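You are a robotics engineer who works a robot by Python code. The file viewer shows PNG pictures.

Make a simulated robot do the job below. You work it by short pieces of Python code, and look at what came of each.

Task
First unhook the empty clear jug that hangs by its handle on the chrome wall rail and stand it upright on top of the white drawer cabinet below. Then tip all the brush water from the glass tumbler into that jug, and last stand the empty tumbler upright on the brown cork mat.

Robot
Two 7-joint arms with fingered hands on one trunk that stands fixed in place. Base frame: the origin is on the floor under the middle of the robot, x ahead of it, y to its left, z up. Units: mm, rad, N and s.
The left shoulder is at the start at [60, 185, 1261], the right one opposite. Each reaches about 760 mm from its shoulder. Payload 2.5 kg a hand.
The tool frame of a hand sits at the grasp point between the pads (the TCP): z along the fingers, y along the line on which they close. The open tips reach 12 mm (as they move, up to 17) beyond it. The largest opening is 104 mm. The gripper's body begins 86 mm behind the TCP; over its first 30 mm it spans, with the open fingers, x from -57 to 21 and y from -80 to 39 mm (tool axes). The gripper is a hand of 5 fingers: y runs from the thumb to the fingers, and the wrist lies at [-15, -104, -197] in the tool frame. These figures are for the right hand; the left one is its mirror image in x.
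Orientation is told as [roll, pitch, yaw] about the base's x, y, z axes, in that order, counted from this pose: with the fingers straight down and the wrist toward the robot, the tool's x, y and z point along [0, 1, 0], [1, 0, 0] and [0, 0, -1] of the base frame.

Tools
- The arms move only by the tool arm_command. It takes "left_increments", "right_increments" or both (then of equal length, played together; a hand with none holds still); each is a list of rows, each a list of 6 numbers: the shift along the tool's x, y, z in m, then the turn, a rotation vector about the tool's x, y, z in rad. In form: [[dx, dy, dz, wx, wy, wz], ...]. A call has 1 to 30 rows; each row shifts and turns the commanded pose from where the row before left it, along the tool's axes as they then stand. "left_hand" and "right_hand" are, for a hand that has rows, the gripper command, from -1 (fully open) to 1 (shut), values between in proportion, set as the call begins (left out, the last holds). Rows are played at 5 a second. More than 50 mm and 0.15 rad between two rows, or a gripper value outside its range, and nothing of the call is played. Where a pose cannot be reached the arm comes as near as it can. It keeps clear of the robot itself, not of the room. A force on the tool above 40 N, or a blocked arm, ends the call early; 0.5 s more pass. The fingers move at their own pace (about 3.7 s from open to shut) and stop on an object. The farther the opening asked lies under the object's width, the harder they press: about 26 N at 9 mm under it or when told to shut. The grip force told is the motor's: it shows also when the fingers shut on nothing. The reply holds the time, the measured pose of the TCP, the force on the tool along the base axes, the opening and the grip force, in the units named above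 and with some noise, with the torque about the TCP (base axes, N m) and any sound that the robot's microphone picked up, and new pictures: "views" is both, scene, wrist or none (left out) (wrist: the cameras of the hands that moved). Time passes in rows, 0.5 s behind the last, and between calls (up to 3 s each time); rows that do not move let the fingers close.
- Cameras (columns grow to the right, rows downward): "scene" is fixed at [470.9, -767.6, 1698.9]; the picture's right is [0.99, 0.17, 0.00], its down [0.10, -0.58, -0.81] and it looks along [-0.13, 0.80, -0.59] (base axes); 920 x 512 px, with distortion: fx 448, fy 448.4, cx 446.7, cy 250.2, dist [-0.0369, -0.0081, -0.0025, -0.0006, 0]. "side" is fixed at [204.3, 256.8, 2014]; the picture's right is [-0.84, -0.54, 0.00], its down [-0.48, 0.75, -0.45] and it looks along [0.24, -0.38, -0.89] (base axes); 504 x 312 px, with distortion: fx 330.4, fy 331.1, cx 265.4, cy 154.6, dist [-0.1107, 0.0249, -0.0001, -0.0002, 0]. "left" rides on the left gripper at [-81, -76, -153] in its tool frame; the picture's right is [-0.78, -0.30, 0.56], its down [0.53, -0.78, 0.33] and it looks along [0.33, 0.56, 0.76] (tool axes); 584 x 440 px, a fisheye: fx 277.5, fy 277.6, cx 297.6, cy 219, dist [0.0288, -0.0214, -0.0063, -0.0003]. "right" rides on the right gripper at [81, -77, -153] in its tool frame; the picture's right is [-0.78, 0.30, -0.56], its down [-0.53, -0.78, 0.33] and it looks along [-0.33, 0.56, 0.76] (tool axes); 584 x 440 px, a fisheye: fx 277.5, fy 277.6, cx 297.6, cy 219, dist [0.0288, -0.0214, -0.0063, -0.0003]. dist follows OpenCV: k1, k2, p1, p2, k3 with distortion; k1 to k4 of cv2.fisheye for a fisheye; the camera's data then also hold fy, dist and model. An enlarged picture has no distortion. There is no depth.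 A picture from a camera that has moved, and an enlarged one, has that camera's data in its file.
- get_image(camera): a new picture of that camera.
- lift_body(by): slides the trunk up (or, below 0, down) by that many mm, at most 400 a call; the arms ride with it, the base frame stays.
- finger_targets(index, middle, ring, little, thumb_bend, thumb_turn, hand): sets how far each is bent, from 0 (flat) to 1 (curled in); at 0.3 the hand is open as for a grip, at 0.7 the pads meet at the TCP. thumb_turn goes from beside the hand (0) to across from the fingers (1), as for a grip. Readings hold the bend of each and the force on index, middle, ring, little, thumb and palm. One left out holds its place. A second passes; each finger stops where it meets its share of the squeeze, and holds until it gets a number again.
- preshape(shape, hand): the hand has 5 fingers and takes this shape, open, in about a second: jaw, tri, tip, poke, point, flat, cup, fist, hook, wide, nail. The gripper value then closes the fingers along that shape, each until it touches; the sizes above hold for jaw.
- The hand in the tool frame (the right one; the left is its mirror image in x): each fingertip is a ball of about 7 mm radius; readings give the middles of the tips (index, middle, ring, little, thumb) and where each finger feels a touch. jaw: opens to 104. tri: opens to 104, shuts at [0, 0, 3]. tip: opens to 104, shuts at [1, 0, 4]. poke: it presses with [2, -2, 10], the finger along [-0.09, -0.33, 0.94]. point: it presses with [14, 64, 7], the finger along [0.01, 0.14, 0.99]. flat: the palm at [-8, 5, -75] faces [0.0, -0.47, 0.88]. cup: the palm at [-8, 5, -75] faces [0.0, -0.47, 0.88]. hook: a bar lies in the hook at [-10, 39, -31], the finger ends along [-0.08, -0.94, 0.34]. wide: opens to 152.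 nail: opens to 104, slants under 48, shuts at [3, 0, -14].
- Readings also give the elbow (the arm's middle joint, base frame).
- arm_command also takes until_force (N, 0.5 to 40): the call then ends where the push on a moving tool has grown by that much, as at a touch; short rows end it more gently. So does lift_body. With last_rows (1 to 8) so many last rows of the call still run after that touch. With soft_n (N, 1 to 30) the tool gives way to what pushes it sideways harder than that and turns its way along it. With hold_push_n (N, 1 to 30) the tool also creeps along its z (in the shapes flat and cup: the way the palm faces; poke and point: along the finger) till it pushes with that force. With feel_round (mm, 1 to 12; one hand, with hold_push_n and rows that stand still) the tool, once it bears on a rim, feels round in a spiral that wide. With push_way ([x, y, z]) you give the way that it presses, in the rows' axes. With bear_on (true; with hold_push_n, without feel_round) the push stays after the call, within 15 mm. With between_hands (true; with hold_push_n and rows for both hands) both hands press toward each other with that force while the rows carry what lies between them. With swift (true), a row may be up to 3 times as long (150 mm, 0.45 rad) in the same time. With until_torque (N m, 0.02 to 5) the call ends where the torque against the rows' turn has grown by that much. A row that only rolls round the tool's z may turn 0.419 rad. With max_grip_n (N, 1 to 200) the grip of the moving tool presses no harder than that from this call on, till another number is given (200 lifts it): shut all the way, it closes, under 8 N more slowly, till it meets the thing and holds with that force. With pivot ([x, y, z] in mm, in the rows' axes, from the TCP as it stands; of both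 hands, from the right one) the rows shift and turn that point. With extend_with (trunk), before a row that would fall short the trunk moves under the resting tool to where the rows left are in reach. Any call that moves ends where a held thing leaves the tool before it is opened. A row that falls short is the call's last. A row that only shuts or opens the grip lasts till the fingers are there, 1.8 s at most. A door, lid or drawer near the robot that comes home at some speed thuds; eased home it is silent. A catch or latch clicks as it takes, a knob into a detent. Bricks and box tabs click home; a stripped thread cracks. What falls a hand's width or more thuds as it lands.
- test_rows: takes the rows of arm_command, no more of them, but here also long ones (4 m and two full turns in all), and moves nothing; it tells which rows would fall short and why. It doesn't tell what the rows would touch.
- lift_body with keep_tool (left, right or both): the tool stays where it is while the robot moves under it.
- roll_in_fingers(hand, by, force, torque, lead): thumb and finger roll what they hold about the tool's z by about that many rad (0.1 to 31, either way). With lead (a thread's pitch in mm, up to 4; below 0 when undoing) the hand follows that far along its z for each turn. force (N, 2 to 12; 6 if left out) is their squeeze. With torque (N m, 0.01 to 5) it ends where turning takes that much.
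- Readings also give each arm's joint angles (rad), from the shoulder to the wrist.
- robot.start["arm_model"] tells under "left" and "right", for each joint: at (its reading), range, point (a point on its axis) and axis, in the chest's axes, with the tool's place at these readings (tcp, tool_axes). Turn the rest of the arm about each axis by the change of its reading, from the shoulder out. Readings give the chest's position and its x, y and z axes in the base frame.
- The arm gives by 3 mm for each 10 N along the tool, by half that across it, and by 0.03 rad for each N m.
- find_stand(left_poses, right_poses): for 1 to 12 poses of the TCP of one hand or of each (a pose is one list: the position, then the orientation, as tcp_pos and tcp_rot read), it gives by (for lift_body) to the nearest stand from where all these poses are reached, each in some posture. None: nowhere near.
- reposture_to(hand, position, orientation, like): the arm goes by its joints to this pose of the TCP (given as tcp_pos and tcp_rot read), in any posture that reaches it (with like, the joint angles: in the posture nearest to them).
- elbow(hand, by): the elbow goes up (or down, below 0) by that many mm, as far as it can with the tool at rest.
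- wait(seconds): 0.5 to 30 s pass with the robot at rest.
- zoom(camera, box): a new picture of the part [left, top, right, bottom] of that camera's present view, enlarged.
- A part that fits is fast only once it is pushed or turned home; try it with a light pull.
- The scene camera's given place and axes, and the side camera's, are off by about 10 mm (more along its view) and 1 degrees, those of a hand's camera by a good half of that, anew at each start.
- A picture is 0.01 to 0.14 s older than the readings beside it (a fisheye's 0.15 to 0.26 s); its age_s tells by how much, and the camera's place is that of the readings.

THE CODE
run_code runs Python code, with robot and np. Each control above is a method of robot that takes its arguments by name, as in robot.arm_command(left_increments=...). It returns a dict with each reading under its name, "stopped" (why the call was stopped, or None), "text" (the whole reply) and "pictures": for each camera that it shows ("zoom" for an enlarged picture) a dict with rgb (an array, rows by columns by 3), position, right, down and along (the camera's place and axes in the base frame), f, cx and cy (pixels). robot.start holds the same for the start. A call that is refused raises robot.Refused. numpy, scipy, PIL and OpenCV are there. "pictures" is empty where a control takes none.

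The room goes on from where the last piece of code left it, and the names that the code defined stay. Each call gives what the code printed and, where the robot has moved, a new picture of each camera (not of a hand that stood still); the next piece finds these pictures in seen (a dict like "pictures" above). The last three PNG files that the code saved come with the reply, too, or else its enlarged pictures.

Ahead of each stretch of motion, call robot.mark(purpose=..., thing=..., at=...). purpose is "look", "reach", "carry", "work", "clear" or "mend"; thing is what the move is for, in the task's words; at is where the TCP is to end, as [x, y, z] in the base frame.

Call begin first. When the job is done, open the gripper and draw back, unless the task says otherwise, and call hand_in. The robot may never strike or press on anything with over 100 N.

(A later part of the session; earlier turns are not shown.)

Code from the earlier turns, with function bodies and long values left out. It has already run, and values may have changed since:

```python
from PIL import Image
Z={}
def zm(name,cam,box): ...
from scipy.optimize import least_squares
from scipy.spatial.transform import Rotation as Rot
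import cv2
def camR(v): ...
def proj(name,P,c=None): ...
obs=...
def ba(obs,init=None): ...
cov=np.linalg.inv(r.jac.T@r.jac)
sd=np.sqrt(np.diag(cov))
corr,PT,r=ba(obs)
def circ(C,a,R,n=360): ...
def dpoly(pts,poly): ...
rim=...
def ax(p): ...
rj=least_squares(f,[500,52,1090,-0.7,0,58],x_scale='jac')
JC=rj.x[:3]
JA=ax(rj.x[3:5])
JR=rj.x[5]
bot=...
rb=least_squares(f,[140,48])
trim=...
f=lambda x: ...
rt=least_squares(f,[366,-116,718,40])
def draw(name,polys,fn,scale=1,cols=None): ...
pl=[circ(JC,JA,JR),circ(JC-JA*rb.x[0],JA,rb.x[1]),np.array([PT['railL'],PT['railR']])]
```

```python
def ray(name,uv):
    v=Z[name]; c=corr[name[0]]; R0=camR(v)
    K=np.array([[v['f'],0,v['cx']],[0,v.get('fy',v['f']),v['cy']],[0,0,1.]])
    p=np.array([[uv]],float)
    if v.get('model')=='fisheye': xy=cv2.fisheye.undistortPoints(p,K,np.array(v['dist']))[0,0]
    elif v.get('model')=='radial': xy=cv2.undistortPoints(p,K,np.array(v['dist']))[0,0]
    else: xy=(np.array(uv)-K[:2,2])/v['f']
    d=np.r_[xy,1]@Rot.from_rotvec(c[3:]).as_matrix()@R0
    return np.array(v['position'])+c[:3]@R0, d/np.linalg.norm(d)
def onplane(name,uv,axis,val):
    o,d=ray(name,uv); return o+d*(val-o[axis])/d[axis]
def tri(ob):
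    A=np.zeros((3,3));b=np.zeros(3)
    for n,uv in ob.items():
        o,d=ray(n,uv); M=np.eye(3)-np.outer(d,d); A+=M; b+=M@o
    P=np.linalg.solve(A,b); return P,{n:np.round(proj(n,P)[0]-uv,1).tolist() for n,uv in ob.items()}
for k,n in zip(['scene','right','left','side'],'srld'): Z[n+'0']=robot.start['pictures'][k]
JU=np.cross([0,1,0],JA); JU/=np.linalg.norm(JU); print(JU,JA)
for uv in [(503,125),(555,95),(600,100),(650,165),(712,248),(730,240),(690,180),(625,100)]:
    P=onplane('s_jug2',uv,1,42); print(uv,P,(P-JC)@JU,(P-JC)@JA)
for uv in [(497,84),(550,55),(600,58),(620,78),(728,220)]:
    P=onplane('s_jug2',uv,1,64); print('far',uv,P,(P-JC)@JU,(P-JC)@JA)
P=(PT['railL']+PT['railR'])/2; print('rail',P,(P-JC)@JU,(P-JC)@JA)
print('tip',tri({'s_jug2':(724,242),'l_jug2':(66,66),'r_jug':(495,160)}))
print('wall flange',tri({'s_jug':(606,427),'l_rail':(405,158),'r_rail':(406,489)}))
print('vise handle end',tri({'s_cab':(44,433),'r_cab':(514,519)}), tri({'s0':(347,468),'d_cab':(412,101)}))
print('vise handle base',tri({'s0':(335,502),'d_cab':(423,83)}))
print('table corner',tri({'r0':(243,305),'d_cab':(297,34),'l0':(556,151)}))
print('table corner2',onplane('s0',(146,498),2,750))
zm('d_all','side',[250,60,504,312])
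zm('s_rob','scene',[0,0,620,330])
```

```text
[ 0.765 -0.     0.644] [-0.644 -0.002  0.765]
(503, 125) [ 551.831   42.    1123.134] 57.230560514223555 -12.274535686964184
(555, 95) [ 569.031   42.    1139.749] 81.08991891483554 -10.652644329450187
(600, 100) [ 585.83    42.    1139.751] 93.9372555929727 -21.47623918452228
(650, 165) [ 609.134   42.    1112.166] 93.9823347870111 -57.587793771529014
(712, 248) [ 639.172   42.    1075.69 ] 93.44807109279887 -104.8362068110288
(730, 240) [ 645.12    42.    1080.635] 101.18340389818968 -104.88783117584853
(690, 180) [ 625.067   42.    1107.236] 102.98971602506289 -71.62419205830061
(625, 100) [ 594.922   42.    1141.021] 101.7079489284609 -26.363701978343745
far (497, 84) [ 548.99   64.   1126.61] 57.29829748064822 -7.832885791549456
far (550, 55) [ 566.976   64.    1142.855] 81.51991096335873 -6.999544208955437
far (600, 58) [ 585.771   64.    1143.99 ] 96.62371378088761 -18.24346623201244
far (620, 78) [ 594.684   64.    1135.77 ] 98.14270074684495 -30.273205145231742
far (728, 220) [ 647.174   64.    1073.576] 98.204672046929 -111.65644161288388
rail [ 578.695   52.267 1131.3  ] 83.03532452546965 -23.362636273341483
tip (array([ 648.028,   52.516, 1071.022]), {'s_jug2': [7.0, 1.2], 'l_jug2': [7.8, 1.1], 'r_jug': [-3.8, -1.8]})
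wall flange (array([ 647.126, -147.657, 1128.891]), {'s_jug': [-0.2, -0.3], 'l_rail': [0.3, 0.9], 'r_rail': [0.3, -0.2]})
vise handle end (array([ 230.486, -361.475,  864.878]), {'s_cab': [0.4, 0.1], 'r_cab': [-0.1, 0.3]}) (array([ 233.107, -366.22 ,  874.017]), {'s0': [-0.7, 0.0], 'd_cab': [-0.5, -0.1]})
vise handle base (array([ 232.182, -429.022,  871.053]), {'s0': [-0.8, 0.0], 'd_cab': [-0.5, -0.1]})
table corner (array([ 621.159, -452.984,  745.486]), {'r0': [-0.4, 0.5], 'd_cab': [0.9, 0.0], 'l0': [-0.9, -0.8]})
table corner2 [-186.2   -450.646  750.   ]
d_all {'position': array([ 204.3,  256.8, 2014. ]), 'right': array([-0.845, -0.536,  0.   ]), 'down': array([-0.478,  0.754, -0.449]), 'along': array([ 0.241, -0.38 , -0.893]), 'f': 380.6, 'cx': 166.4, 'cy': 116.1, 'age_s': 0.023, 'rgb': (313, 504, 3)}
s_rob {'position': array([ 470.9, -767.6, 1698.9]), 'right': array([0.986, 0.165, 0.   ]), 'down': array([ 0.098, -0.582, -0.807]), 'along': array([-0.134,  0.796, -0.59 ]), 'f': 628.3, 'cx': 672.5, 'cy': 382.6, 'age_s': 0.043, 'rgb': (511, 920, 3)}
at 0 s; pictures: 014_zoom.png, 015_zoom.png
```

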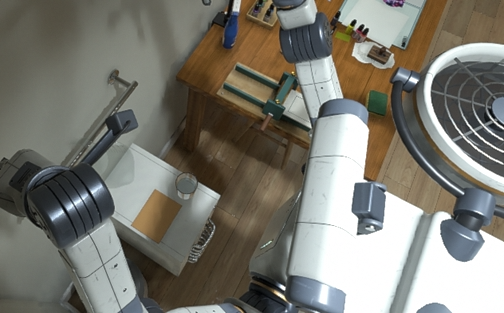

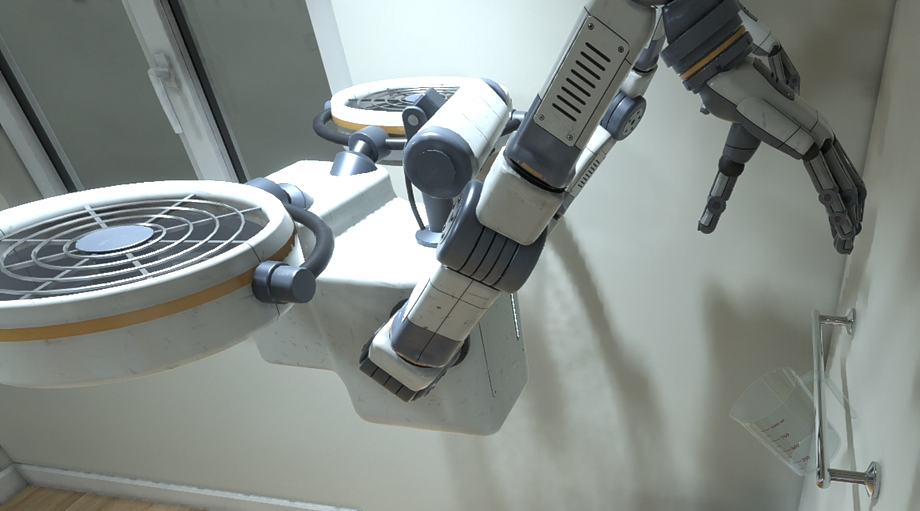

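```python
from scipy.interpolate import CubicSpline, PchipInterpolator
from scipy.spatial.transform import Slerp, RotationSpline
R0T=np.array([[0,1,0],[1,0,0],[0,0,-1.]]).T
def rpy2R(r): return Rot.from_euler('xyz',r).as_matrix()@R0T
def R2rpy(R): return Rot.from_matrix(R@R0T.T).as_euler('xyz')
def rv(v): return Rot.from_rotvec(v).as_matrix()
last=robot.start
def pose(h,r=None):
    r=r or last; return np.array(r[h+'_tcp_pos'],float), rpy2R(r[h+'_tcp_rot'])
AM=robot.start['arm_model']
def fk(h,q,chest):
    m=AM[h]; R=np.eye(3); t=np.zeros(3); pts=[]
    for i in range(7):
        p=np.array(m['point'][i]); a=np.array(m['axis'][i]); a=a/np.linalg.norm(a)
        pts.append(R@p+t+chest)
        Ri=rv(a*(q[i]-m['at'][i])); t=R@(p-Ri@p)+t; R=R@Ri
    return R@np.array(m['tcp'])+t+chest, R@np.array(m['tool_axes']).T, np.array(pts)
def ik(h,p,R,q0,chest,wmid=0.0,w0=1.0):
    rg=np.array(AM[h]['range']); mid=rg.mean(1)
    def f(q):
        pp,RR,_=fk(h,q,chest)
        return np.r_[pp-p,200*Rot.from_matrix(RR@R.T).as_rotvec(),w0*(q-q0),wmid*(q-mid)]
    r=least_squares(f,np.clip(q0,rg[:,0]+1e-3,rg[:,1]-1e-3),bounds=(rg[:,0],rg[:,1]))
    return r.x,np.linalg.norm(r.fun[:6])
def to_rows(poses):
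    rows=[]
    for (p0,Ra),(p1,Rb) in zip(poses[:-1],poses[1:]):
        rows.append(np.r_[Ra.T@(p1-p0)/1000,Rot.from_matrix(Ra.T@Rb).as_rotvec()].tolist())
    return rows
def ease(n,a=.25,b=.25):
    t=(np.arange(n)+.5)/n; v=np.ones(n)
    if a: v=np.minimum(v,np.sin(np.clip(t/a,0,1)*np.pi/2))
    if b: v=np.minimum(v,np.sin(np.clip((1-t)/b,0,1)*np.pi/2))
    return np.r_[0,np.cumsum(v)/v.sum()]
def slerp(Ra,Rb,t): return Ra@rv(Rot.from_matrix(Ra.T@Rb).as_rotvec()*t)
def bez(ctrl,ts):
    out=[]
    for t in ts:
        c=[(np.array(p,float),R) for p,R in ctrl]
        while len(c)>1: c=[(a[0]*(1-t)+b[0]*t,slerp(a[1],b[1],t)) for a,b in zip(c[:-1],c[1:])]
        out.append(c[0])
    return out
def rowstat(rows):
    a=np.array(rows); return len(a),np.linalg.norm(a[:,:3],axis=1).max()*1000,np.linalg.norm(a[:,3:],axis=1).max()
def show(r,h):
    print('stopped',r['stopped'],'t',r['time_s'],'chest',r['chest position'])
    for k in r:
        if k.startswith(h+'_'): print(' ',k,r[k])
    ex=[k for k in r if not k.startswith(('left_','right_')) and k not in('stopped','text','time_s','chest position','chest axes','pictures','trunk travel left (down, up)')]
    for k in ex: print(' ',k,r[k])
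RJ=np.c_[JU,np.cross(JA,JU),JA]
def sideR(h,yaw,pitch):
    z=np.array([np.cos(yaw)*np.cos(pitch),np.sin(yaw)*np.cos(pitch),-np.sin(pitch)])
    y=np.array([-np.sin(yaw),np.cos(yaw),0])*(1 if h=='left' else -1)
    return np.c_[np.cross(y,z),y,z]
Rg_j=sideR('left',np.radians(-35),np.radians(8))
RG=RJ@Rg_j; PG=JC-52*JA+8*RG[:,2]
PPRE=PG-95*RG[:,2]
print(PG,PPRE,RG,R2rpy(RG))
p0,Ra=pose('left'); print(np.degrees(Rot.from_matrix(RG@Ra.T).as_rotvec()), np.degrees(Rot.from_matrix(RG@Ra.T).magnitude()))
path=bez([(p0,Ra),([420,215,1300],slerp(Ra,RG,.36)),([420,175,1040],slerp(Ra,RG,.72)),(PPRE,RG)],ease(30,.2,.25))
rows=to_rows(path); print(rowstat(rows))
q=np.array(last['left_joint angles']); ch=np.array(last['chest position'])
for i,(p,R) in enumerate(path):
    q,e=ik('left',p,R,q,ch,wmid=.3)
    if i%2==0: print(i,p,q,round(e,1),fk('left',q,ch)[2][3],fk('left',q,ch)[2][5])
print(robot.test_rows(left_increments=rows)['text'])
zm('s_hand','scene',[440,0,610,170])
```

```text
[ 539.337   48.309 1059.218] [ 471.814  102.241 1019.758] [[ 0.551  0.437  0.711]
 [ 0.082  0.819 -0.568]
 [-0.831  0.371  0.415]] [-2.035 -0.38   1.08 ]
[-91.132 -70.464  17.601] 116.5329437760341
(30, np.float64(23.77552310417819), np.float64(0.08688428524030213))
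0 [ 430.8  214.4 1476.6] [ 2.443  0.521 -1.281  0.906  1.48  -2.007  0.394] 0.0 [ 211.088  302.017 1451.353] [ 326.325  229.867 1673.838]
2 [ 430.152  214.386 1465.672] [ 2.377  0.591 -1.19   1.045  1.458 -2.007  0.482] 0.0 [ 215.824  319.232 1435.403] [ 320.245  235.992 1659.35 ]
4 [ 428.536  213.832 1434.883] [ 2.177  0.738 -0.97   1.358  1.42  -1.988  0.671] 0.0 [ 225.53   353.725 1390.496] [ 304.134  251.309 1617.029]
6 [ 426.757  211.869 1391.115] [ 1.908  0.919 -0.768  1.707  1.425 -1.868  0.867] 0.0 [ 218.883  390.542 1332.439] [ 283.721  268.529 1553.558]
8 [ 425.537  208.351 1344.156] [ 1.584  1.132 -0.596  2.013  1.429 -1.62   1.024] 0.0 [ 183.425  423.873 1279.228] [ 265.017  281.438 1481.811]
10 [ 425.091  203.357 1296.878] [ 1.219  1.45  -0.519  2.263  1.397 -1.149  1.187] 0.0 [ 104.654  451.036 1262.706] [ 249.625  288.736 1406.327]
12 [ 425.542  196.912 1250.26 ] [ 1.067  1.739 -0.764  2.443  1.038 -0.619  1.562] 0.0 [  38.197  452.725 1288.871] [ 238.076  290.195 1329.084]
14 [ 427.015  189.038 1205.283] [ 1.175  1.755 -1.255  2.513  0.12  -0.471  2.295] 1.5 [  32.748  453.115 1278.677] [ 232.264  287.354 1252.191]
16 [ 429.634  179.761 1162.925] [ 1.034  1.647 -1.496  2.483 -0.727 -0.67   2.948] 0.0 [  59.035  454.946 1262.687] [ 227.925  275.489 1177.494]
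18 [ 433.523  169.102 1124.165] [-0.371  1.153 -0.201  2.347 -1.076 -0.573  2.944] 0.0 [  36.032  429.393 1148.444] [ 229.659  259.724 1107.113]
20 [ 438.807  157.087 1089.983] [-0.391  0.233  0.09   2.155 -1.097  0.151  2.477] 0.0 [ -22.651  248.282 1010.869] [ 235.946  238.883 1042.907]
22 [ 445.61   143.738 1061.358] [-0.334 -0.044  0.142  1.934 -0.731  0.432  1.99 ] 0.0 [-10.929 175.146 999.539] [246.642 213.542 986.531]
24 [ 453.955  129.248 1039.472] [-0.261 -0.124  0.116  1.702 -0.437  0.624  1.691] 0.0 [  8.79  153.053 996.737] [261.327 184.69  940.078]
26 [ 462.625  115.604 1026.361] [-0.178 -0.135  0.053  1.495 -0.209  0.785  1.504] 0.0 [ 31.136 148.835 993.998] [277.214 157.004 908.179]
28 [ 469.296  105.808 1020.951] [-0.109 -0.119 -0.023  1.354 -0.042  0.896  1.392] 0.0 [ 49.539 151.85  992.348] [289.526 137.085 891.482]
30 [ 471.814  102.241 1019.758] [-0.079 -0.081 -0.096  1.304  0.08   0.939  1.318] 0.0 [ 57.342 160.494 991.292] [294.161 129.85  886.586]
left hand would fall short: row 14, 18, 19, 20, 21, 22, 23, 24, 25, 26, 27, 28, 29 (row 14: joint 4 at its end (1 is at the shoulder); short by 12.0 mm and 0.035 rad; another posture of the arm reaches the last pose; with extend_with the robot looks for a place from which the rows are in reach)
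left fingertips at the last pose, as now bent (base frame): [[496.0, 148.0, 1048.0], [506.0, 149.0, 1035.0], [513.0, 154.0, 1020.0], [507.0, 163.0, 998.0], [447.0, 53.0, 1000.0]]
s_hand {'position': array([ 470.9, -767.6, 1698.9]), 'right': array([0.986, 0.165, 0.   ]), 'down': array([ 0.098, -0.582, -0.807]), 'along': array([-0.134,  0.796, -0.59 ]), 'f': 1319.9, 'cx': 225.0, 'cy': 746.9, 'age_s': 0.043, 'rgb': (511, 920, 3)}
at 0 s; pictures: scene, side, 017_zoom.png
```

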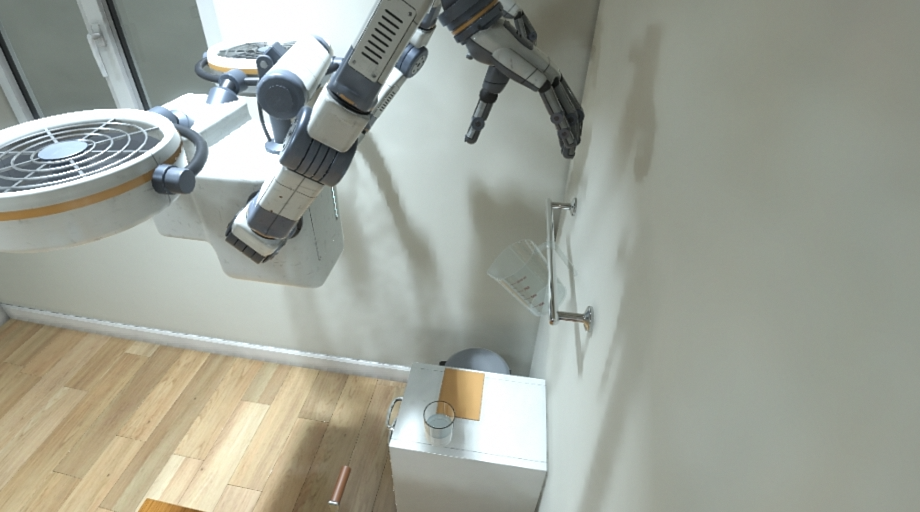

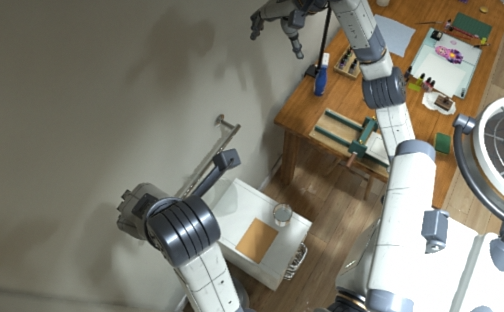

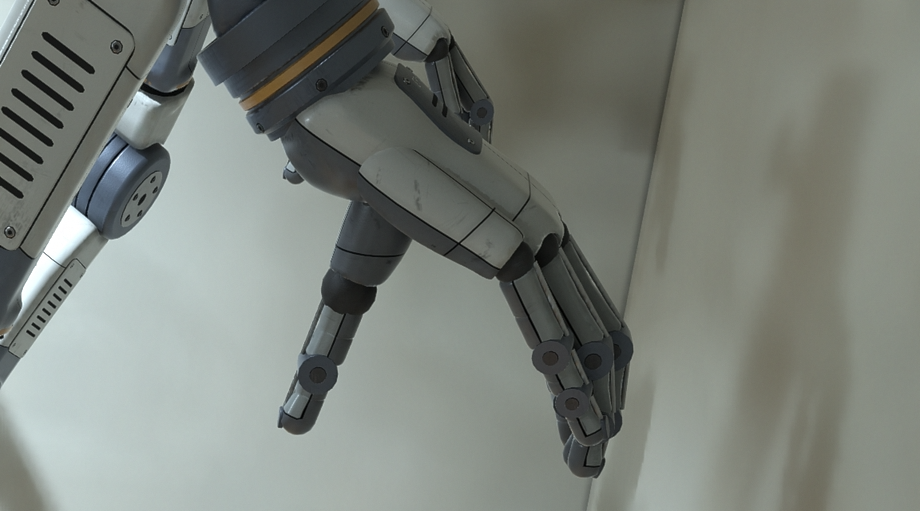

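```python
pr,Rr=pose('right')
for nm,uv,x in [('th tip',(297,417),0.7),('th ip',(317,373),-8),('th mcp',(349,292),0),('th base',(378,225),0),('ring tip',(583,458),-28),('ring pip',(594,361),-36),('ring mcp',(545,250),-28),('lit tip',(590,427),-43),('lit dip',(571,404),-50),('lit pip',(551,358),-51),('lit mcp',(514,262),-43),('palm',(430,248),-50)]:
    print(nm,Rr.T@(onplane('s_hand',uv,1,pr[1]+x)-pr))
t=robot.test_rows(left_increments=rows); print({k:v for k,v in t.items() if k!='text'})
def handpts(h,wide=False):
    w=93 if wide else 72; s=1 if h=='right' else -1
    P=np.array([[14,w,5],[-50,w,-10],[14,w,-45],[-55,w-10,-50],[0,-w,5],[0,-w*.75,-40],[81,-77,-153],[100,-85,-165],[-58,0,-90],[22,0,-90]],float); P[:,0]*=s; return P
def optpath(h,q0,pT,RT,qT,ch,N=16,extra=None):
    rg=np.array(AM[h]['range'])
    def f(x):
        Q=np.vstack([q0,x.reshape(N,7)]); F=[fk(h,q,ch) for q in Q]
        P=np.array([a[0] for a in F]); W=np.array([Rot.from_matrix(b[1]@a[1].T).as_rotvec() for a,b in zip(F[:-1],F[1:])])
        out=[(P[-1]-pT)*2,400*Rot.from_matrix(F[-1][1]@RT.T).as_rotvec(),10*np.diff(Q,axis=0).ravel(),30*np.diff(Q,2,axis=0).ravel(),0.15*np.diff(P,axis=0).ravel(),0.3*np.diff(P,2,axis=0).ravel(),30*W.ravel(),
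             100*np.maximum(0,Q[:,3]-2.3),3*(Q[-1]-qT)]
        if extra: out.append(extra(F,Q))
        return np.concatenate(out)
    x0=np.array([q0+(qT-q0)*(i+1)/N+np.array([0,.3,0,1.1,0,0,0])*np.sin(np.pi*(i+1)/N) for i in range(N)])
    lo=np.tile(rg[:,0],N);hi=np.tile(rg[:,1],N)
    r=least_squares(f,np.clip(x0.ravel(),lo+1e-3,hi-1e-3),bounds=(lo,hi),max_nfev=25)
    return np.vstack([q0,r.x.reshape(N,7)])
def jugdist(P,C=None,A=None):
    C=JC if C is None else C; A=JA if A is None else A
    d=P-C; a=d@A; rr=np.linalg.norm(d-np.outer(a,A),axis=1)
    dr=rr-(58+np.clip(a,-145,0)*8/145); da=np.maximum(a,-145-a)
    return np.where((dr<0)&(da<0),np.maximum(dr,da),np.hypot(np.maximum(dr,0),np.maximum(da,0)))
HP=handpts('left',True)
def ex(F,Q):
    o=[]
    for p,R,_ in F[1:-1]:
        W=p+HP@R.T; o+=[np.maximum(0,W[:,0]-535),np.maximum(0,20-jugdist(W)),np.maximum(0,40-np.linalg.norm(W-PT['spout'],axis=1))]
    return np.concatenate(o)
import time; t0=time.time()
qT,e=ik('left',PPRE,RG,np.array([0,.3,-.7,1.3,.6,.9,1.3]),ch); print(qT,e)
Q=optpath('left',np.array(last['left_joint angles']),PPRE,RG,qT,ch,N=12,extra=ex); print(time.time()-t0)
for q in Q:
    p,R,pts=fk('left',q,ch); print(q,p,pts[3],jugdist(p+HP@R.T).min().round())
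cs=CubicSpline(np.linspace(0,1,len(Q)),Q)
path=[fk('left',cs(t),ch)[:2] for t in ease(30,.2,.25)]
rows=to_rows(path); print(rowstat(rows)); print(robot.test_rows(left_increments=rows)['text'])
```

```text
th tip [  0.635 -63.048  -1.762]
th ip [ -8.08  -54.866 -24.96 ]
th mcp [ -0.101 -44.705 -56.419]
th base [ -0.118 -35.353 -82.97 ]
ring tip [-27.951  55.37   -6.209]
ring pip [-35.997  51.612 -48.267]
ring mcp [-28.057  27.765 -85.131]
lit tip [-42.971  53.899 -25.166]
lit dip [-49.992  44.571 -36.218]
lit pip [-51.019  34.401 -53.29 ]
lit mcp [-43.068  16.528 -84.238]
palm [-50.103 -13.741 -89.018]
{'stopped': None, 'left hand would fall short': 'row 14, 18, 19, 20, 21, 22, 23, 24, 25, 26, 27, 28, 29 (row 14: joint 4 at its end (1 is at the shoulder); short by 12.0 mm and 0.035 rad; another posture of the arm reaches the last pose; with extend_with the robot looks for a place from which the rows are in reach)', 'left fingertips at the last pose, as now bent (base frame)': [[496.0, 148.0, 1048.0], [506.0, 149.0, 1035.0], [513.0, 154.0, 1020.0], [507.0, 163.0, 998.0], [447.0, 53.0, 1000.0]], 'pictures': {}}
[-0.002  0.183 -0.476  1.304  0.626  1.039  0.997] 0.002558640973458435
4.196491718292236
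[ 2.449  0.518 -1.286  0.904  1.484 -2.011  0.396] [ 429.053  213.544 1477.636] [ 210.263  301.252 1452.48 ] 364.0
[ 2.275  0.68  -1.114  1.255  1.552 -1.882  0.567] [ 434.316  183.436 1447.582] [ 221.663  340.055 1410.972] 334.0
[ 2.064  0.815 -0.958  1.567  1.571 -1.702  0.706] [ 436.196  153.948 1416.014] [ 226.95   369.49  1364.441] 309.0
[ 1.817  0.927 -0.817  1.833  1.546 -1.48   0.806] [ 436.403  125.777 1383.105] [ 223.849  391.478 1316.694] 286.0
[ 1.536  1.02  -0.698  2.044  1.477 -1.218  0.865] [ 436.899   99.978 1348.901] [ 211.568  407.514 1270.981] 250.0
[ 1.223  1.09  -0.607  2.191  1.368 -0.917  0.89 ] [ 437.882   78.01  1313.31 ] [ 191.328  418.318 1230.475] 212.0
[ 0.895  1.125 -0.551  2.262  1.227 -0.585  0.885] [ 439.241   61.736 1276.015] [ 167.701  423.309 1195.62 ] 174.0
[ 0.583  1.101 -0.531  2.252  1.07  -0.24   0.86 ] [ 440.969   53.2   1236.655] [ 145.458  420.357 1160.865] 136.0
[ 0.324  0.999 -0.544  2.164  0.923  0.091  0.829] [ 443.317   53.513 1195.185] [ 124.378  405.733 1119.828] 99.0
[ 0.147  0.834 -0.571  2.013  0.811  0.388  0.813] [ 447.175   61.211 1152.097] [ 103.251  376.974 1076.151] 64.0
[ 0.048  0.638 -0.591  1.812  0.743  0.648  0.827] [ 453.493   73.273 1108.187] [  86.244  336.211 1038.635] 40.0
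[ 0.013  0.436 -0.59   1.575  0.719  0.874  0.873] [ 462.235   87.374 1064.088] [  78.706  288.192 1011.809] 40.0
[ 0.026  0.235 -0.56   1.308  0.729  1.074  0.942] [ 471.647  102.147 1020.097] [ 82.732 236.854 996.498] 65.0
(30, np.float64(22.137456927253726), np.float64(0.11329399788208071))
every row is in reach
left fingertips at the last pose, as now bent (base frame): [[498.0, 148.0, 1048.0], [508.0, 149.0, 1035.0], [515.0, 154.0, 1019.0], [509.0, 163.0, 998.0], [449.0, 53.0, 999.0]]
at 0 s; pictures: scene, side
```

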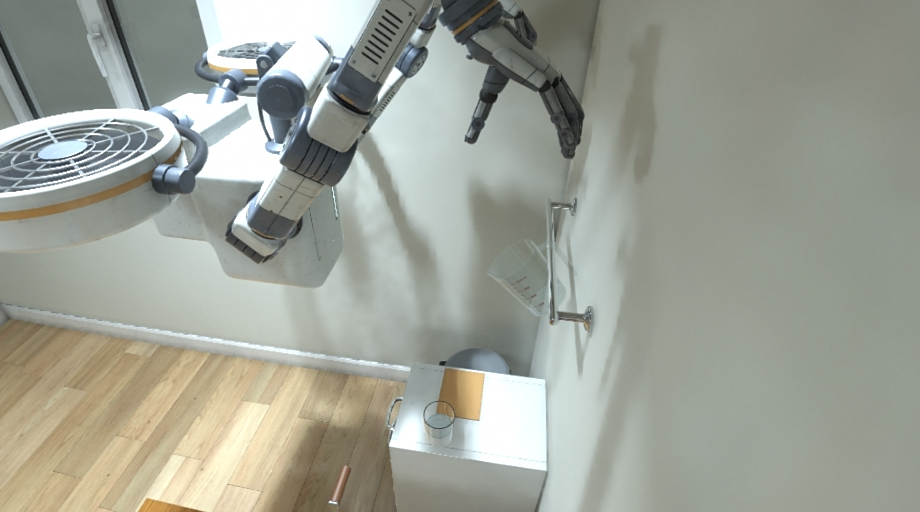

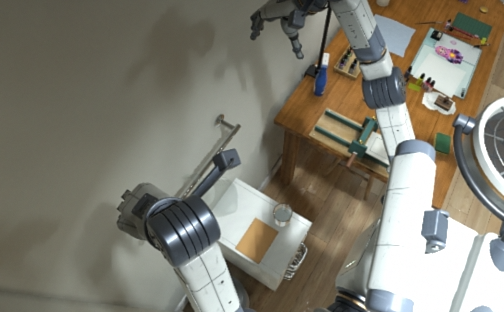

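```python
def handmodel(h,w=60):
    # spheres (x,y,z,r) in the right tool frame; w = half distance of the tips
    S=[]
    def seg(a,b,r,n=4):
        for t in np.linspace(0,1,n): S.append(np.r_[np.array(a)*(1-t)+np.array(b)*t,r])
    k=(w-60)/24.
    seg([0,-w,2-18*max(k,0)],[0,-43-k*8,-54],10); seg([0,-43-k*8,-54],[0,-30,-90],15,3)
    for x,dz in[(8,0),(-11,0),(-30,-3),(-46,-20)]:
        pip=[x*1.15,62+k*8,-42+dz*.4-8*k]
        seg([x,w,3+dz-16*max(k,0)],pip,9,3); seg(pip,[x,32,-78+dz*.3],10,3); seg([x,28,-84],[x*.6,-40,-112],16,3)
    seg([-15,-62,-140],[-15,-104,-197],45,3); S.append([85,-80,-158,28])
    S=np.array(S,float)
    if h=='left': S[:,0]*=-1
    return S
HL=handmodel('left',84)
def clear_jug(p,R,H):
    W=p+H[:,:3]@R.T
    return np.minimum(jugdist(W),np.linalg.norm(W-(JC-60*JU),axis=1)-15)-H[:,3]
def clear_rail(p,R,H):
    W=p+H[:,:3]@R.T; return np.hypot(W[:,0]-578.7,W[:,2]-1131.3)-9-H[:,3]
PPRE=PG-115*RG[:,2]
def ex(F,Q):
    o=[]
    for p,R,_ in F[1:-1]:
        o+=[.6*np.maximum(0,42-clear_jug(p,R,HL)),np.maximum(0,45-clear_rail(p,R,HL)),[.5*max(0,115-p[1])]]
    return np.concatenate(o)
qT,e=ik('left',PPRE,RG,np.array([0,.3,-.7,1.3,.6,.9,1.3]),ch)
Q=optpath('left',np.array(last['left_joint angles']),PPRE,RG,qT,ch,N=12,extra=ex)
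for q in Q:
    p,R,pts=fk('left',q,ch); print(q,p,pts[3],clear_jug(p,R,HL).min().round(),clear_rail(p,R,HL).min().round())
def jpath(h,Q,ch,start,end,ts):
    cs=CubicSpline(np.linspace(0,1,len(Q)),Q); F=[fk(h,cs(t),ch)[:2] for t in ts]
    d0=start[0]-F[0][0]; d1=end[0]-F[-1][0]; w0=Rot.from_matrix(start[1]@F[0][1].T).as_rotvec(); w1=Rot.from_matrix(end[1]@F[-1][1].T).as_rotvec()
    return [(p+d0*(1-t)+d1*t,rv(w0*(1-t)+w1*t)@R) for (p,R),t in zip(F,ts)]
path=jpath('left',Q,ch,pose('left'),(PPRE,RG),ease(30,.2,.25))
rows=to_rows(path); print(rowstat(rows)); print(robot.test_rows(left_increments=rows)['text'])
for s in [115,90,60,30,15,0]: print(s,clear_jug(PG-s*RG[:,2],RG,HL).min(),clear_rail(PG-s*RG[:,2],RG,HL).min())
# look ahead: grasp, unhook, upright
P1=PG+120*JA+8*JU
look=path[::2]+[(PG,RG),(P1,RG),(P1+[-45,0,0],rv([0,.2,0])@RG),(np.array([425,40,1060.]),rv([0,.45,0])@RG),(np.array([450,30,950.]),Rg_j)]
print(robot.test_rows(left_increments=to_rows(look))['text'])
q=Q[-1]
for p,R in look[-5:]:
    q,e=ik('left',p,R,q,ch); print(q,e,fk('left',q,ch)[2][[3,5]].ravel())
```

```text
[ 2.449  0.518 -1.286  0.904  1.484 -2.011  0.396] [ 429.053  213.544 1477.636] [ 210.263  301.252 1452.48 ] 375.0 347.0
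[ 2.192  0.669 -0.993  1.22   1.427 -1.947  0.554] [ 445.121  203.082 1441.827] [ 232.958  338.663 1399.265] 344.0 315.0
[ 1.889  0.778 -0.724  1.515  1.368 -1.838  0.687] [ 458.459  192.734 1405.67 ] [ 245.687  364.213 1338.301] 316.0 283.0
[ 1.551  0.85  -0.481  1.775  1.301 -1.683  0.789] [ 469.072  182.277 1369.238] [ 244.308  380.911 1275.075] 282.0 251.0
[ 1.192  0.891 -0.27   1.988  1.217 -1.481  0.864] [ 476.968  171.884 1332.801] [ 227.531  390.788 1214.547] 236.0 217.0
[ 0.827  0.9   -0.103  2.147  1.11  -1.235  0.918] [ 481.982  161.991 1296.439] [ 196.961  394.49  1161.019] 192.0 183.0
[ 0.482  0.874  0.006  2.244  0.982 -0.95   0.953] [ 483.706  153.25  1259.902] [ 156.75   391.376 1116.812] 153.0 147.0
[ 0.185  0.808  0.043  2.276  0.842 -0.634  0.971] [ 481.621  146.337 1222.666] [ 112.603  380.014 1081.923] 117.0 108.0
[-0.035  0.707  0.005  2.238  0.703 -0.298  0.978] [ 475.924  141.315 1184.126] [  71.684  359.703 1055.236] 86.0 70.0
[-0.162  0.583 -0.086  2.123  0.582  0.042  0.987] [ 468.614  137.012 1143.655] [  41.925  331.429 1034.405] 61.0 44.0
[-0.199  0.442 -0.193  1.925  0.5    0.375  1.018] [ 463.362  131.533 1100.333] [  29.548  296.307 1016.29 ] 41.0 45.0
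[-0.164  0.286 -0.282  1.652  0.455  0.701  1.063] [ 460.457  123.478 1056.103] [  35.099  254.951 1000.733] 44.0 74.0
[-0.084  0.125 -0.334  1.32   0.446  1.016  1.121] [ 457.495  113.699 1011.867] [ 55.126 211.477 991.65 ] 69.0 113.0
(30, np.float64(21.238905418980575), np.float64(0.09370542999877508))
left hand would fall short: row 24 (row 24: the arm would meet the robot's body; short by 17.0 mm and 0.07 rad; another posture of the arm reaches the last pose; with extend_with the robot looks for a place from which the rows are in reach)
left fingertips at the last pose, as now bent (base frame): [[481.0, 159.0, 1040.0], [492.0, 161.0, 1027.0], [499.0, 165.0, 1012.0], [492.0, 175.0, 990.0], [433.0, 64.0, 991.0]]
115 69.62572983940815 113.34119566478228
90 53.894988109816865 93.2442116404483
60 38.99834764101193 69.4255531216166
30 20.198124467845332 46.27342018612646
15 8.457058293569702 35.22081197783927
0 -2.10285346577907 24.881350665646615
left hand would fall short: row 12 (row 12: the arm would meet the robot's body; short by 18.0 mm and 0.07 rad; another posture of the arm reaches the last pose; with extend_with the robot looks for a place from which the rows are in reach)
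left fingertips at the last pose, as now bent (base frame): [[486.0, 76.0, 956.0], [485.0, 77.0, 939.0], [481.0, 82.0, 923.0], [462.0, 91.0, 911.0], [418.0, -19.0, 951.0]]
[ 0.184 -0.059 -0.346  1.167  0.437  0.884  1.004] 0.0023477553278119477 [126.681 161.448 999.885 361.671  75.92  926.062]
[-0.136 -0.115 -0.311  1.858  0.424  0.492  0.816] 0.010408995384896556 [  41.461  147.105  993.362  290.467   75.664 1022.977]
[-0.429 -0.253 -0.319  2.181  0.388  0.205  0.705] 0.00653410562956257 [ -32.043  110.586 1016.797  222.549   75.668 1060.938]
[-0.522 -0.312 -0.268  2.056  0.394  0.167  0.691] 0.000751603233143709 [ -51.754   96.23  1030.033  207.102   67.615 1017.394]
[-0.419 -0.401 -0.133  1.774  0.445  0.104  0.626] 0.009247783210148732 [ -23.695   76.299 1026.781  228.336   57.651  962.614]
at 0 s; pictures: scene, side
```

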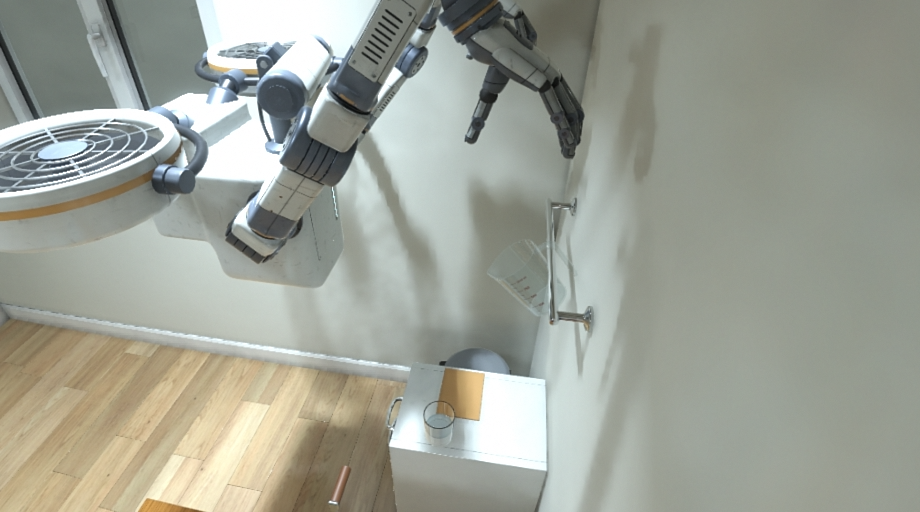

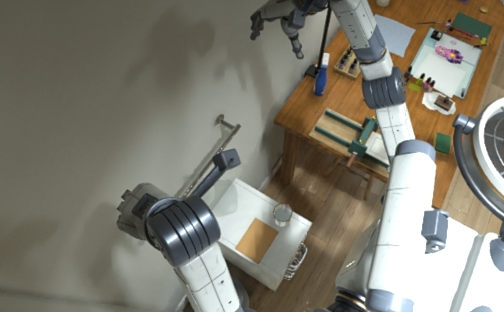

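```python
for i in range(18,28):
    p,R=path[i]; print(i,p,'cam',p+R@[-81,-76,-153],'wr',p+R@[15,-104,-197])
ts=ease(30,.2,.25)
def vary(path,ts,d,yaw,pitch=0):
    return [(p+np.array(d)*b, rv([0,0,yaw*b])@rv([0,pitch*b,0])@R) for (p,R),b in zip(path,np.sin(np.pi*ts**1.6))]
for d,yaw,pit in [([0,0,0],-.1,0),([0,0,0],-.2,0),([-10,0,0],-.3,0),([0,20,0],-.15,0),([0,25,0],0,0),([0,0,0],.15,0),([0,0,0],0,-.12),([0,0,0],-.15,-.12),([-15,10,0],-.2,-.12)]:
    pp=vary(path,ts,d,yaw,pit); rw=to_rows(pp)
    print(d,yaw,pit,min(clear_jug(p,R,HL).min() for p,R in pp).round(),min(clear_rail(p,R,HL).min() for p,R in pp).round(),robot.test_rows(left_increments=rw)['text'].split('\n')[0][:150])
```

```text
18 [ 479.48   143.524 1200.46 ] cam [ 307.646  191.168 1263.303] wr [ 296.55   271.076 1189.63 ]
19 [ 476.273  141.35  1181.851] cam [ 301.603  191.271 1234.236] wr [ 292.811  265.67  1154.715]
20 [ 472.678  139.31  1162.827] cam [ 295.373  190.05  1204.471] wr [ 288.873  258.428 1119.511]
21 [ 469.144  137.159 1143.182] cam [ 289.552  187.465 1174.197] wr [ 285.235  249.136 1084.119]
22 [ 466.199  134.755 1122.793] cam [ 284.725  183.546 1143.591] wr [ 282.418  237.635 1048.696]
23 [ 463.927  131.895 1101.87 ] cam [ 280.859  177.876 1112.726] wr [ 280.564  223.69  1013.544]
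24 [ 462.279  128.576 1081.25 ] cam [ 277.875  170.283 1082.56 ] wr [279.718 207.648 979.912]
25 [ 461.063  124.819 1061.949] cam [ 275.682  161.272 1054.802] wr [279.673 190.691 949.661]
26 [ 460.074  121.012 1044.865] cam [ 274.077  151.936 1030.899] wr [280.007 174.452 924.157]
27 [ 459.185  117.735 1030.751] cam [ 272.845  143.519 1011.813] wr [280.322 160.524 904.152]
[0, 0, 0] -0.1 0 43.0 35.0 left hand would fall short: row 25 (row 25: the arm would meet the robot's body; short by 5.0 mm and 0.017 rad; another posture of the arm reaches the
[0, 0, 0] -0.2 0 46.0 29.0 every row is in reach
[-10, 0, 0] -0.3 0 53.0 31.0 left hand would fall short: row 27, 28, 29 (row 27: the arm would meet the robot's body; short by 6.0 mm and 0.035 rad; another posture of the arm rea
[0, 20, 0] -0.15 0 50.0 32.0 left hand would fall short: row 17 (row 17: the arm can't take that pose from this posture; short by 15.0 mm and 0.07 rad; another posture of the arm 
[0, 25, 0] 0 0 47.0 41.0 left hand would fall short: row 24 (row 24: the arm would meet the robot's body; short by 4.0 mm and 0.017 rad; another posture of the arm reaches the
[0, 0, 0] 0.15 0 33.0 49.0 left hand would fall short: row 23 (row 23: the arm would meet the robot's body; short by 16.0 mm and 0.07 rad; another posture of the arm reaches the
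[0, 0, 0] 0 -0.12 38.0 44.0 left hand would fall short: row 24 (row 24: the arm would meet the robot's body; short by 21.0 mm and 0.087 rad; another posture of the arm reaches th
[0, 0, 0] -0.15 -0.12 43.0 34.0 every row is in reach
[-15, 10, 0] -0.2 -0.12 54.0 43.0 every row is in reach
at 0 s; pictures: scene, side
```

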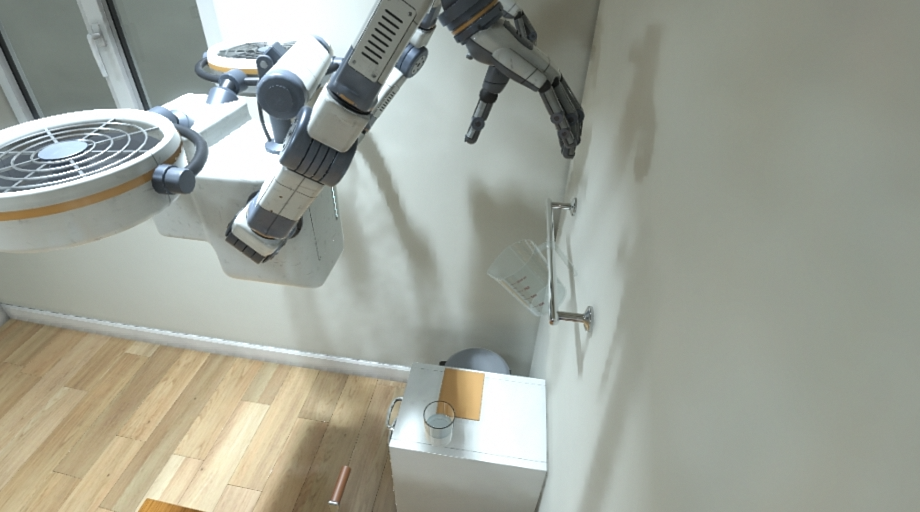

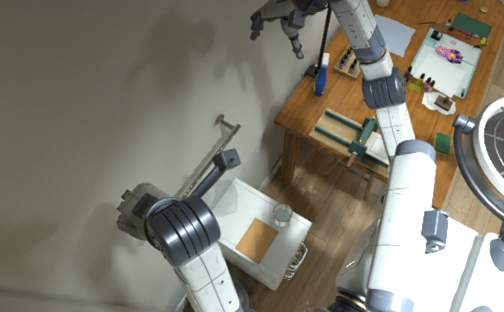

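```python
base=path
for d,yaw,pit in [([-15,10,0],-.2,-.12),([-15,5,0],-.2,-.12),([-15,0,0],-.2,-.12),([-15,0,0],-.2,-.06),([-15,0,0],-.17,-.12),([-15,0,0],-.23,-.12),([-20,0,0],-.2,-.12),([-10,0,0],-.2,-.12),([-15,-8,0],-.2,-.12),([-15,0,0],-.2,-.17)]:
    pp=vary(base,ts,d,yaw,pit); rw=to_rows(pp)
    print(d,yaw,pit,min(clear_jug(p,R,HL).min() for p,R in pp).round(),min(clear_rail(p,R,HL).min() for p,R in pp).round(),robot.test_rows(left_increments=rw)['text'].split('\n')[0][:150])
```

```text
[-15, 10, 0] -0.2 -0.12 54.0 43.0 every row is in reach
[-15, 5, 0] -0.2 -0.12 53.0 43.0 every row is in reach
[-15, 0, 0] -0.2 -0.12 52.0 43.0 left hand would fall short: row 16 (row 16: the arm can't take that pose from this posture; short by 15.0 mm and 0.07 rad; another posture of the arm 
[-15, 0, 0] -0.2 -0.06 52.0 42.0 left hand would fall short: row 16 (row 16: the arm can't take that pose from this posture; short by 6.0 mm and 0.017 rad; another posture of the arm 
[-15, 0, 0] -0.17 -0.12 51.0 45.0 left hand would fall short: row 16 (row 16: the arm can't take that pose from this posture; short by 14.0 mm and 0.07 rad; another posture of the arm 
[-15, 0, 0] -0.23 -0.12 52.0 41.0 left hand would fall short: row 16, 26, 29 (row 16: the arm can't take that pose from this posture; short by 15.0 mm and 0.07 rad; another posture of 
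[-20, 0, 0] -0.2 -0.12 53.0 47.0 left hand would fall short: row 16 (row 16: the arm can't take that pose from this posture; short by 15.0 mm and 0.07 rad; another posture of the arm 
[-10, 0, 0] -0.2 -0.12 49.0 39.0 every row is in reach
[-15, -8, 0] -0.2 -0.12 49.0 43.0 every row is in reach
[-15, 0, 0] -0.2 -0.17 51.0 44.0 every row is in reach
at 0 s; pictures: scene, side
```

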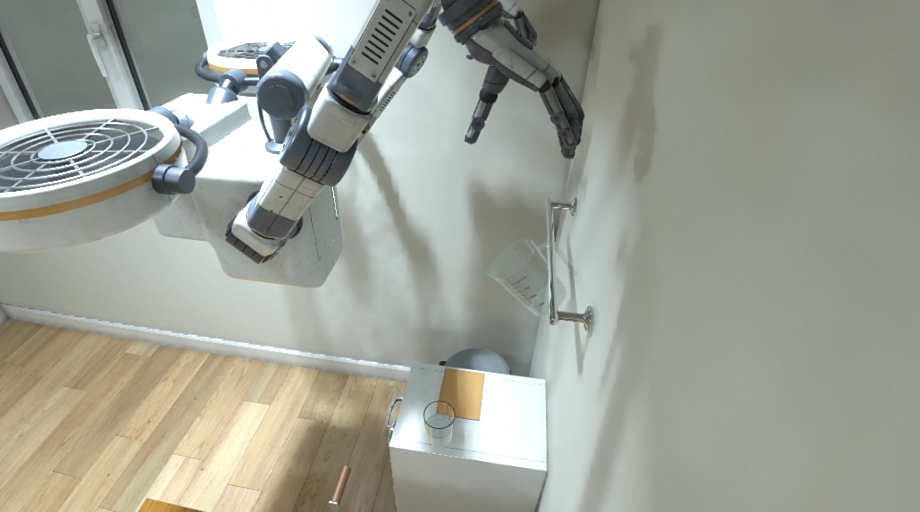

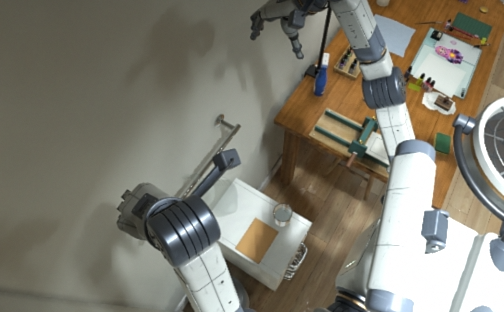

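```python
path=vary(base,ts,[-15,10,0],-.2,-.12); rows=to_rows(path); print(rowstat(rows))
robot.mark(purpose="reach",thing="the clear jug on the wall rail",at=PG.round().tolist())
last=robot.preshape(shape="wide",hand="left"); show(last,'left')
last=robot.arm_command(left_increments=rows); show(last,'left')
CMD={'left':path[-1]}
p,R=pose('left'); print(p-PPRE,Rot.from_matrix(R@RG.T).as_rotvec())
```

```text
(30, np.float64(21.302140616700065), np.float64(0.09846695262839453))
stopped None t 0.9 chest [-1.2, -0.8, 1261.0]
  left_tcp_pos [430.7, 214.5, 1476.7]
  left_tcp_rot [-0.002, 0.0, -0.001]
  left_contact_force [-1.0, 0.0, 0.2]
  left_moment [0.0, 0.0, -0.05]
  left_width 149.3
  left_finger_force 0.1
  left_shape wide
  left_bend [0.15, 0.17, 0.16, 0.04, 0.0, 1.0]
  left_finger forces [0.0, 0.1, 0.0, 0.1, 0.0, 0.0]
  left_fingertips [[-6.0, 80.8, -12.7], [11.0, 81.3, -12.4], [28.5, 79.5, -13.2], [45.6, 75.2, -34.4], [0.8, -82.8, -14.2]]
  left_joint angles [2.449, 0.518, -1.286, 0.904, 1.484, -2.011, 0.396]
  left_elbow [210.1, 301.5, 1454.2]
stopped None t 7.4 chest [-1.2, -0.8, 1260.8]
  left_tcp_pos [457.2, 113.0, 1012.1]
  left_tcp_rot [-2.037, -0.381, 1.079]
  left_contact_force [-0.7, 0.2, 0.6]
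  left_moment [0.01, 0.0, -0.01]
  left_width 151.8
  left_finger_force 0.1
  left_shape wide
  left_bend [0.14, 0.16, 0.13, 0.0, 0.0, 1.0]
  left_finger forces [0.0, 0.0, 0.0, 0.1, 0.0, 0.0]
  left_fingertips [[-6.3, 81.8, -14.0], [10.5, 82.6, -13.7], [28.4, 84.2, -17.0], [46.2, 75.7, -36.1], [-0.3, -84.4, -14.3]]
  left_joint angles [0.494, 0.548, -1.525, 1.325, 1.52, 1.625, 0.716]
  left_elbow [176.0, 310.4, 1048.4]
  left joints allow a turn about the tool's z of [5.236, -1.92]
[-0.399 -0.595  0.649] [-0.    -0.003 -0.002]
at 7 s; pictures: scene, left, side
```

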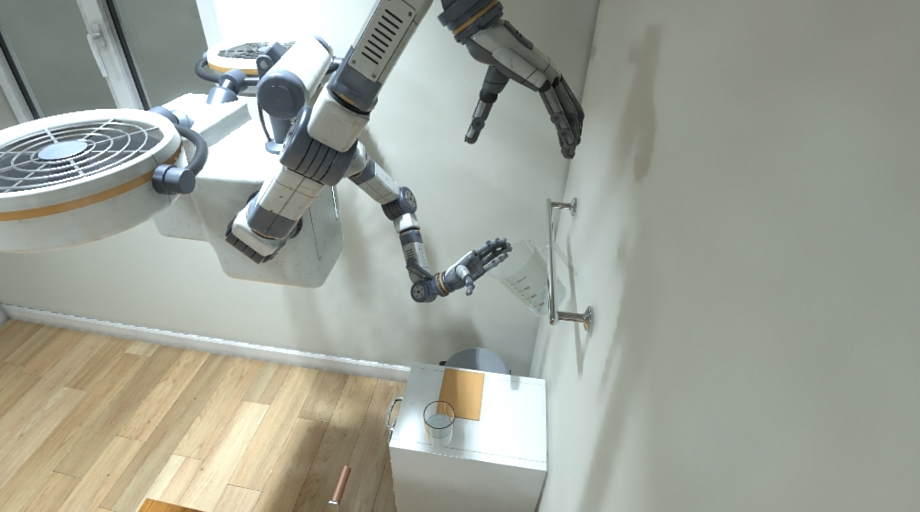

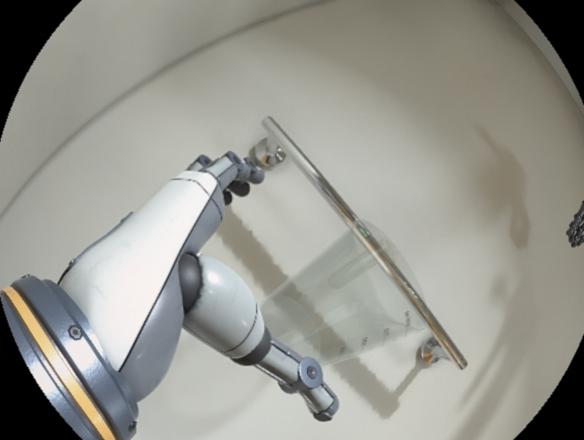

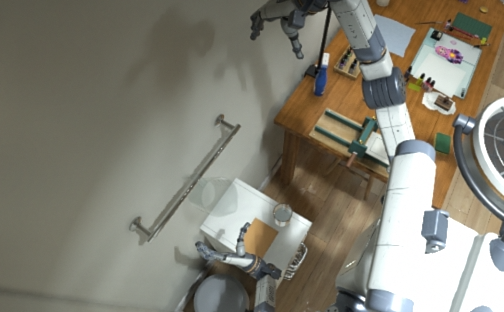

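```python
Z['l1']=seen['left']; Z['d1']=seen['side']; Z['s1']=seen['scene']
zm('l1z','left',[230,100,490,390]); zm('s1z','scene',[440,220,580,325]); zm('d1z','side',[120,105,320,305])
p,R=pose('left'); TIPS1=p+np.array(last['left_fingertips'])@R.T; print(TIPS1)
def jugwire(C,RJ_):
    t=np.linspace(0,2*np.pi,73)
    L=[np.c_[59.2*np.cos(t),59.2*np.sin(t),0*t],np.c_[50.3*np.cos(t),50.3*np.sin(t),0*t-144.7],np.array([[-55,-22,0],[-72,0,-2],[-55,22,0]])]
    for y in(-11,11): L.append(np.array([[57,y,-10],[81,y,-9],[97,y,-22],[98,y,-111]]))
    return [C+l@RJ_.T for l in L]
pl=jugwire(JC,RJ)+[PT['railL'][None],PT['railR'][None]]+[t[None] for t in TIPS1]
draw('l1z',pl,'a.png',1.5); draw('s1z',pl,'b.png'); draw('d1z',pl,'c.png',2)
```

```text
l1z {'position': array([270.5, 131.1, 986.6]), 'right': array([-0.165, -0.622,  0.765]), 'down': array([ 0.192, -0.781, -0.594]), 'along': array([0.967, 0.049, 0.248]), 'f': 408.9, 'cx': 147.9, 'cy': 225.2, 'age_s': 0.154, 'rgb': (584, 584, 3)}
s1z {'position': array([ 470.9, -767.6, 1698.9]), 'right': array([0.986, 0.165, 0.   ]), 'down': array([ 0.098, -0.582, -0.807]), 'along': array([-0.134,  0.796, -0.59 ]), 'f': 2171.4, 'cx': 151.1, 'cy': 146.0, 'age_s': 0.033, 'rgb': (511, 920, 3)}
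d1z {'position': array([ 204.3,  256.8, 2014. ]), 'right': array([-0.845, -0.536,  0.   ]), 'down': array([-0.478,  0.754, -0.449]), 'along': array([ 0.241, -0.38 , -0.893]), 'f': 497.5, 'cx': 324.1, 'cy': 76.3, 'age_s': 0.013, 'rgb': (313, 504, 3)}
[[ 479.654  187.396 1041.9  ]
 [ 489.509  189.233 1028.391]
 [ 497.772  193.862 1012.766]
 [ 490.359  199.211  986.875]
 [ 409.906   52.052  974.998]]
at 7 s; pictures: a.png, b.png, c.png
```

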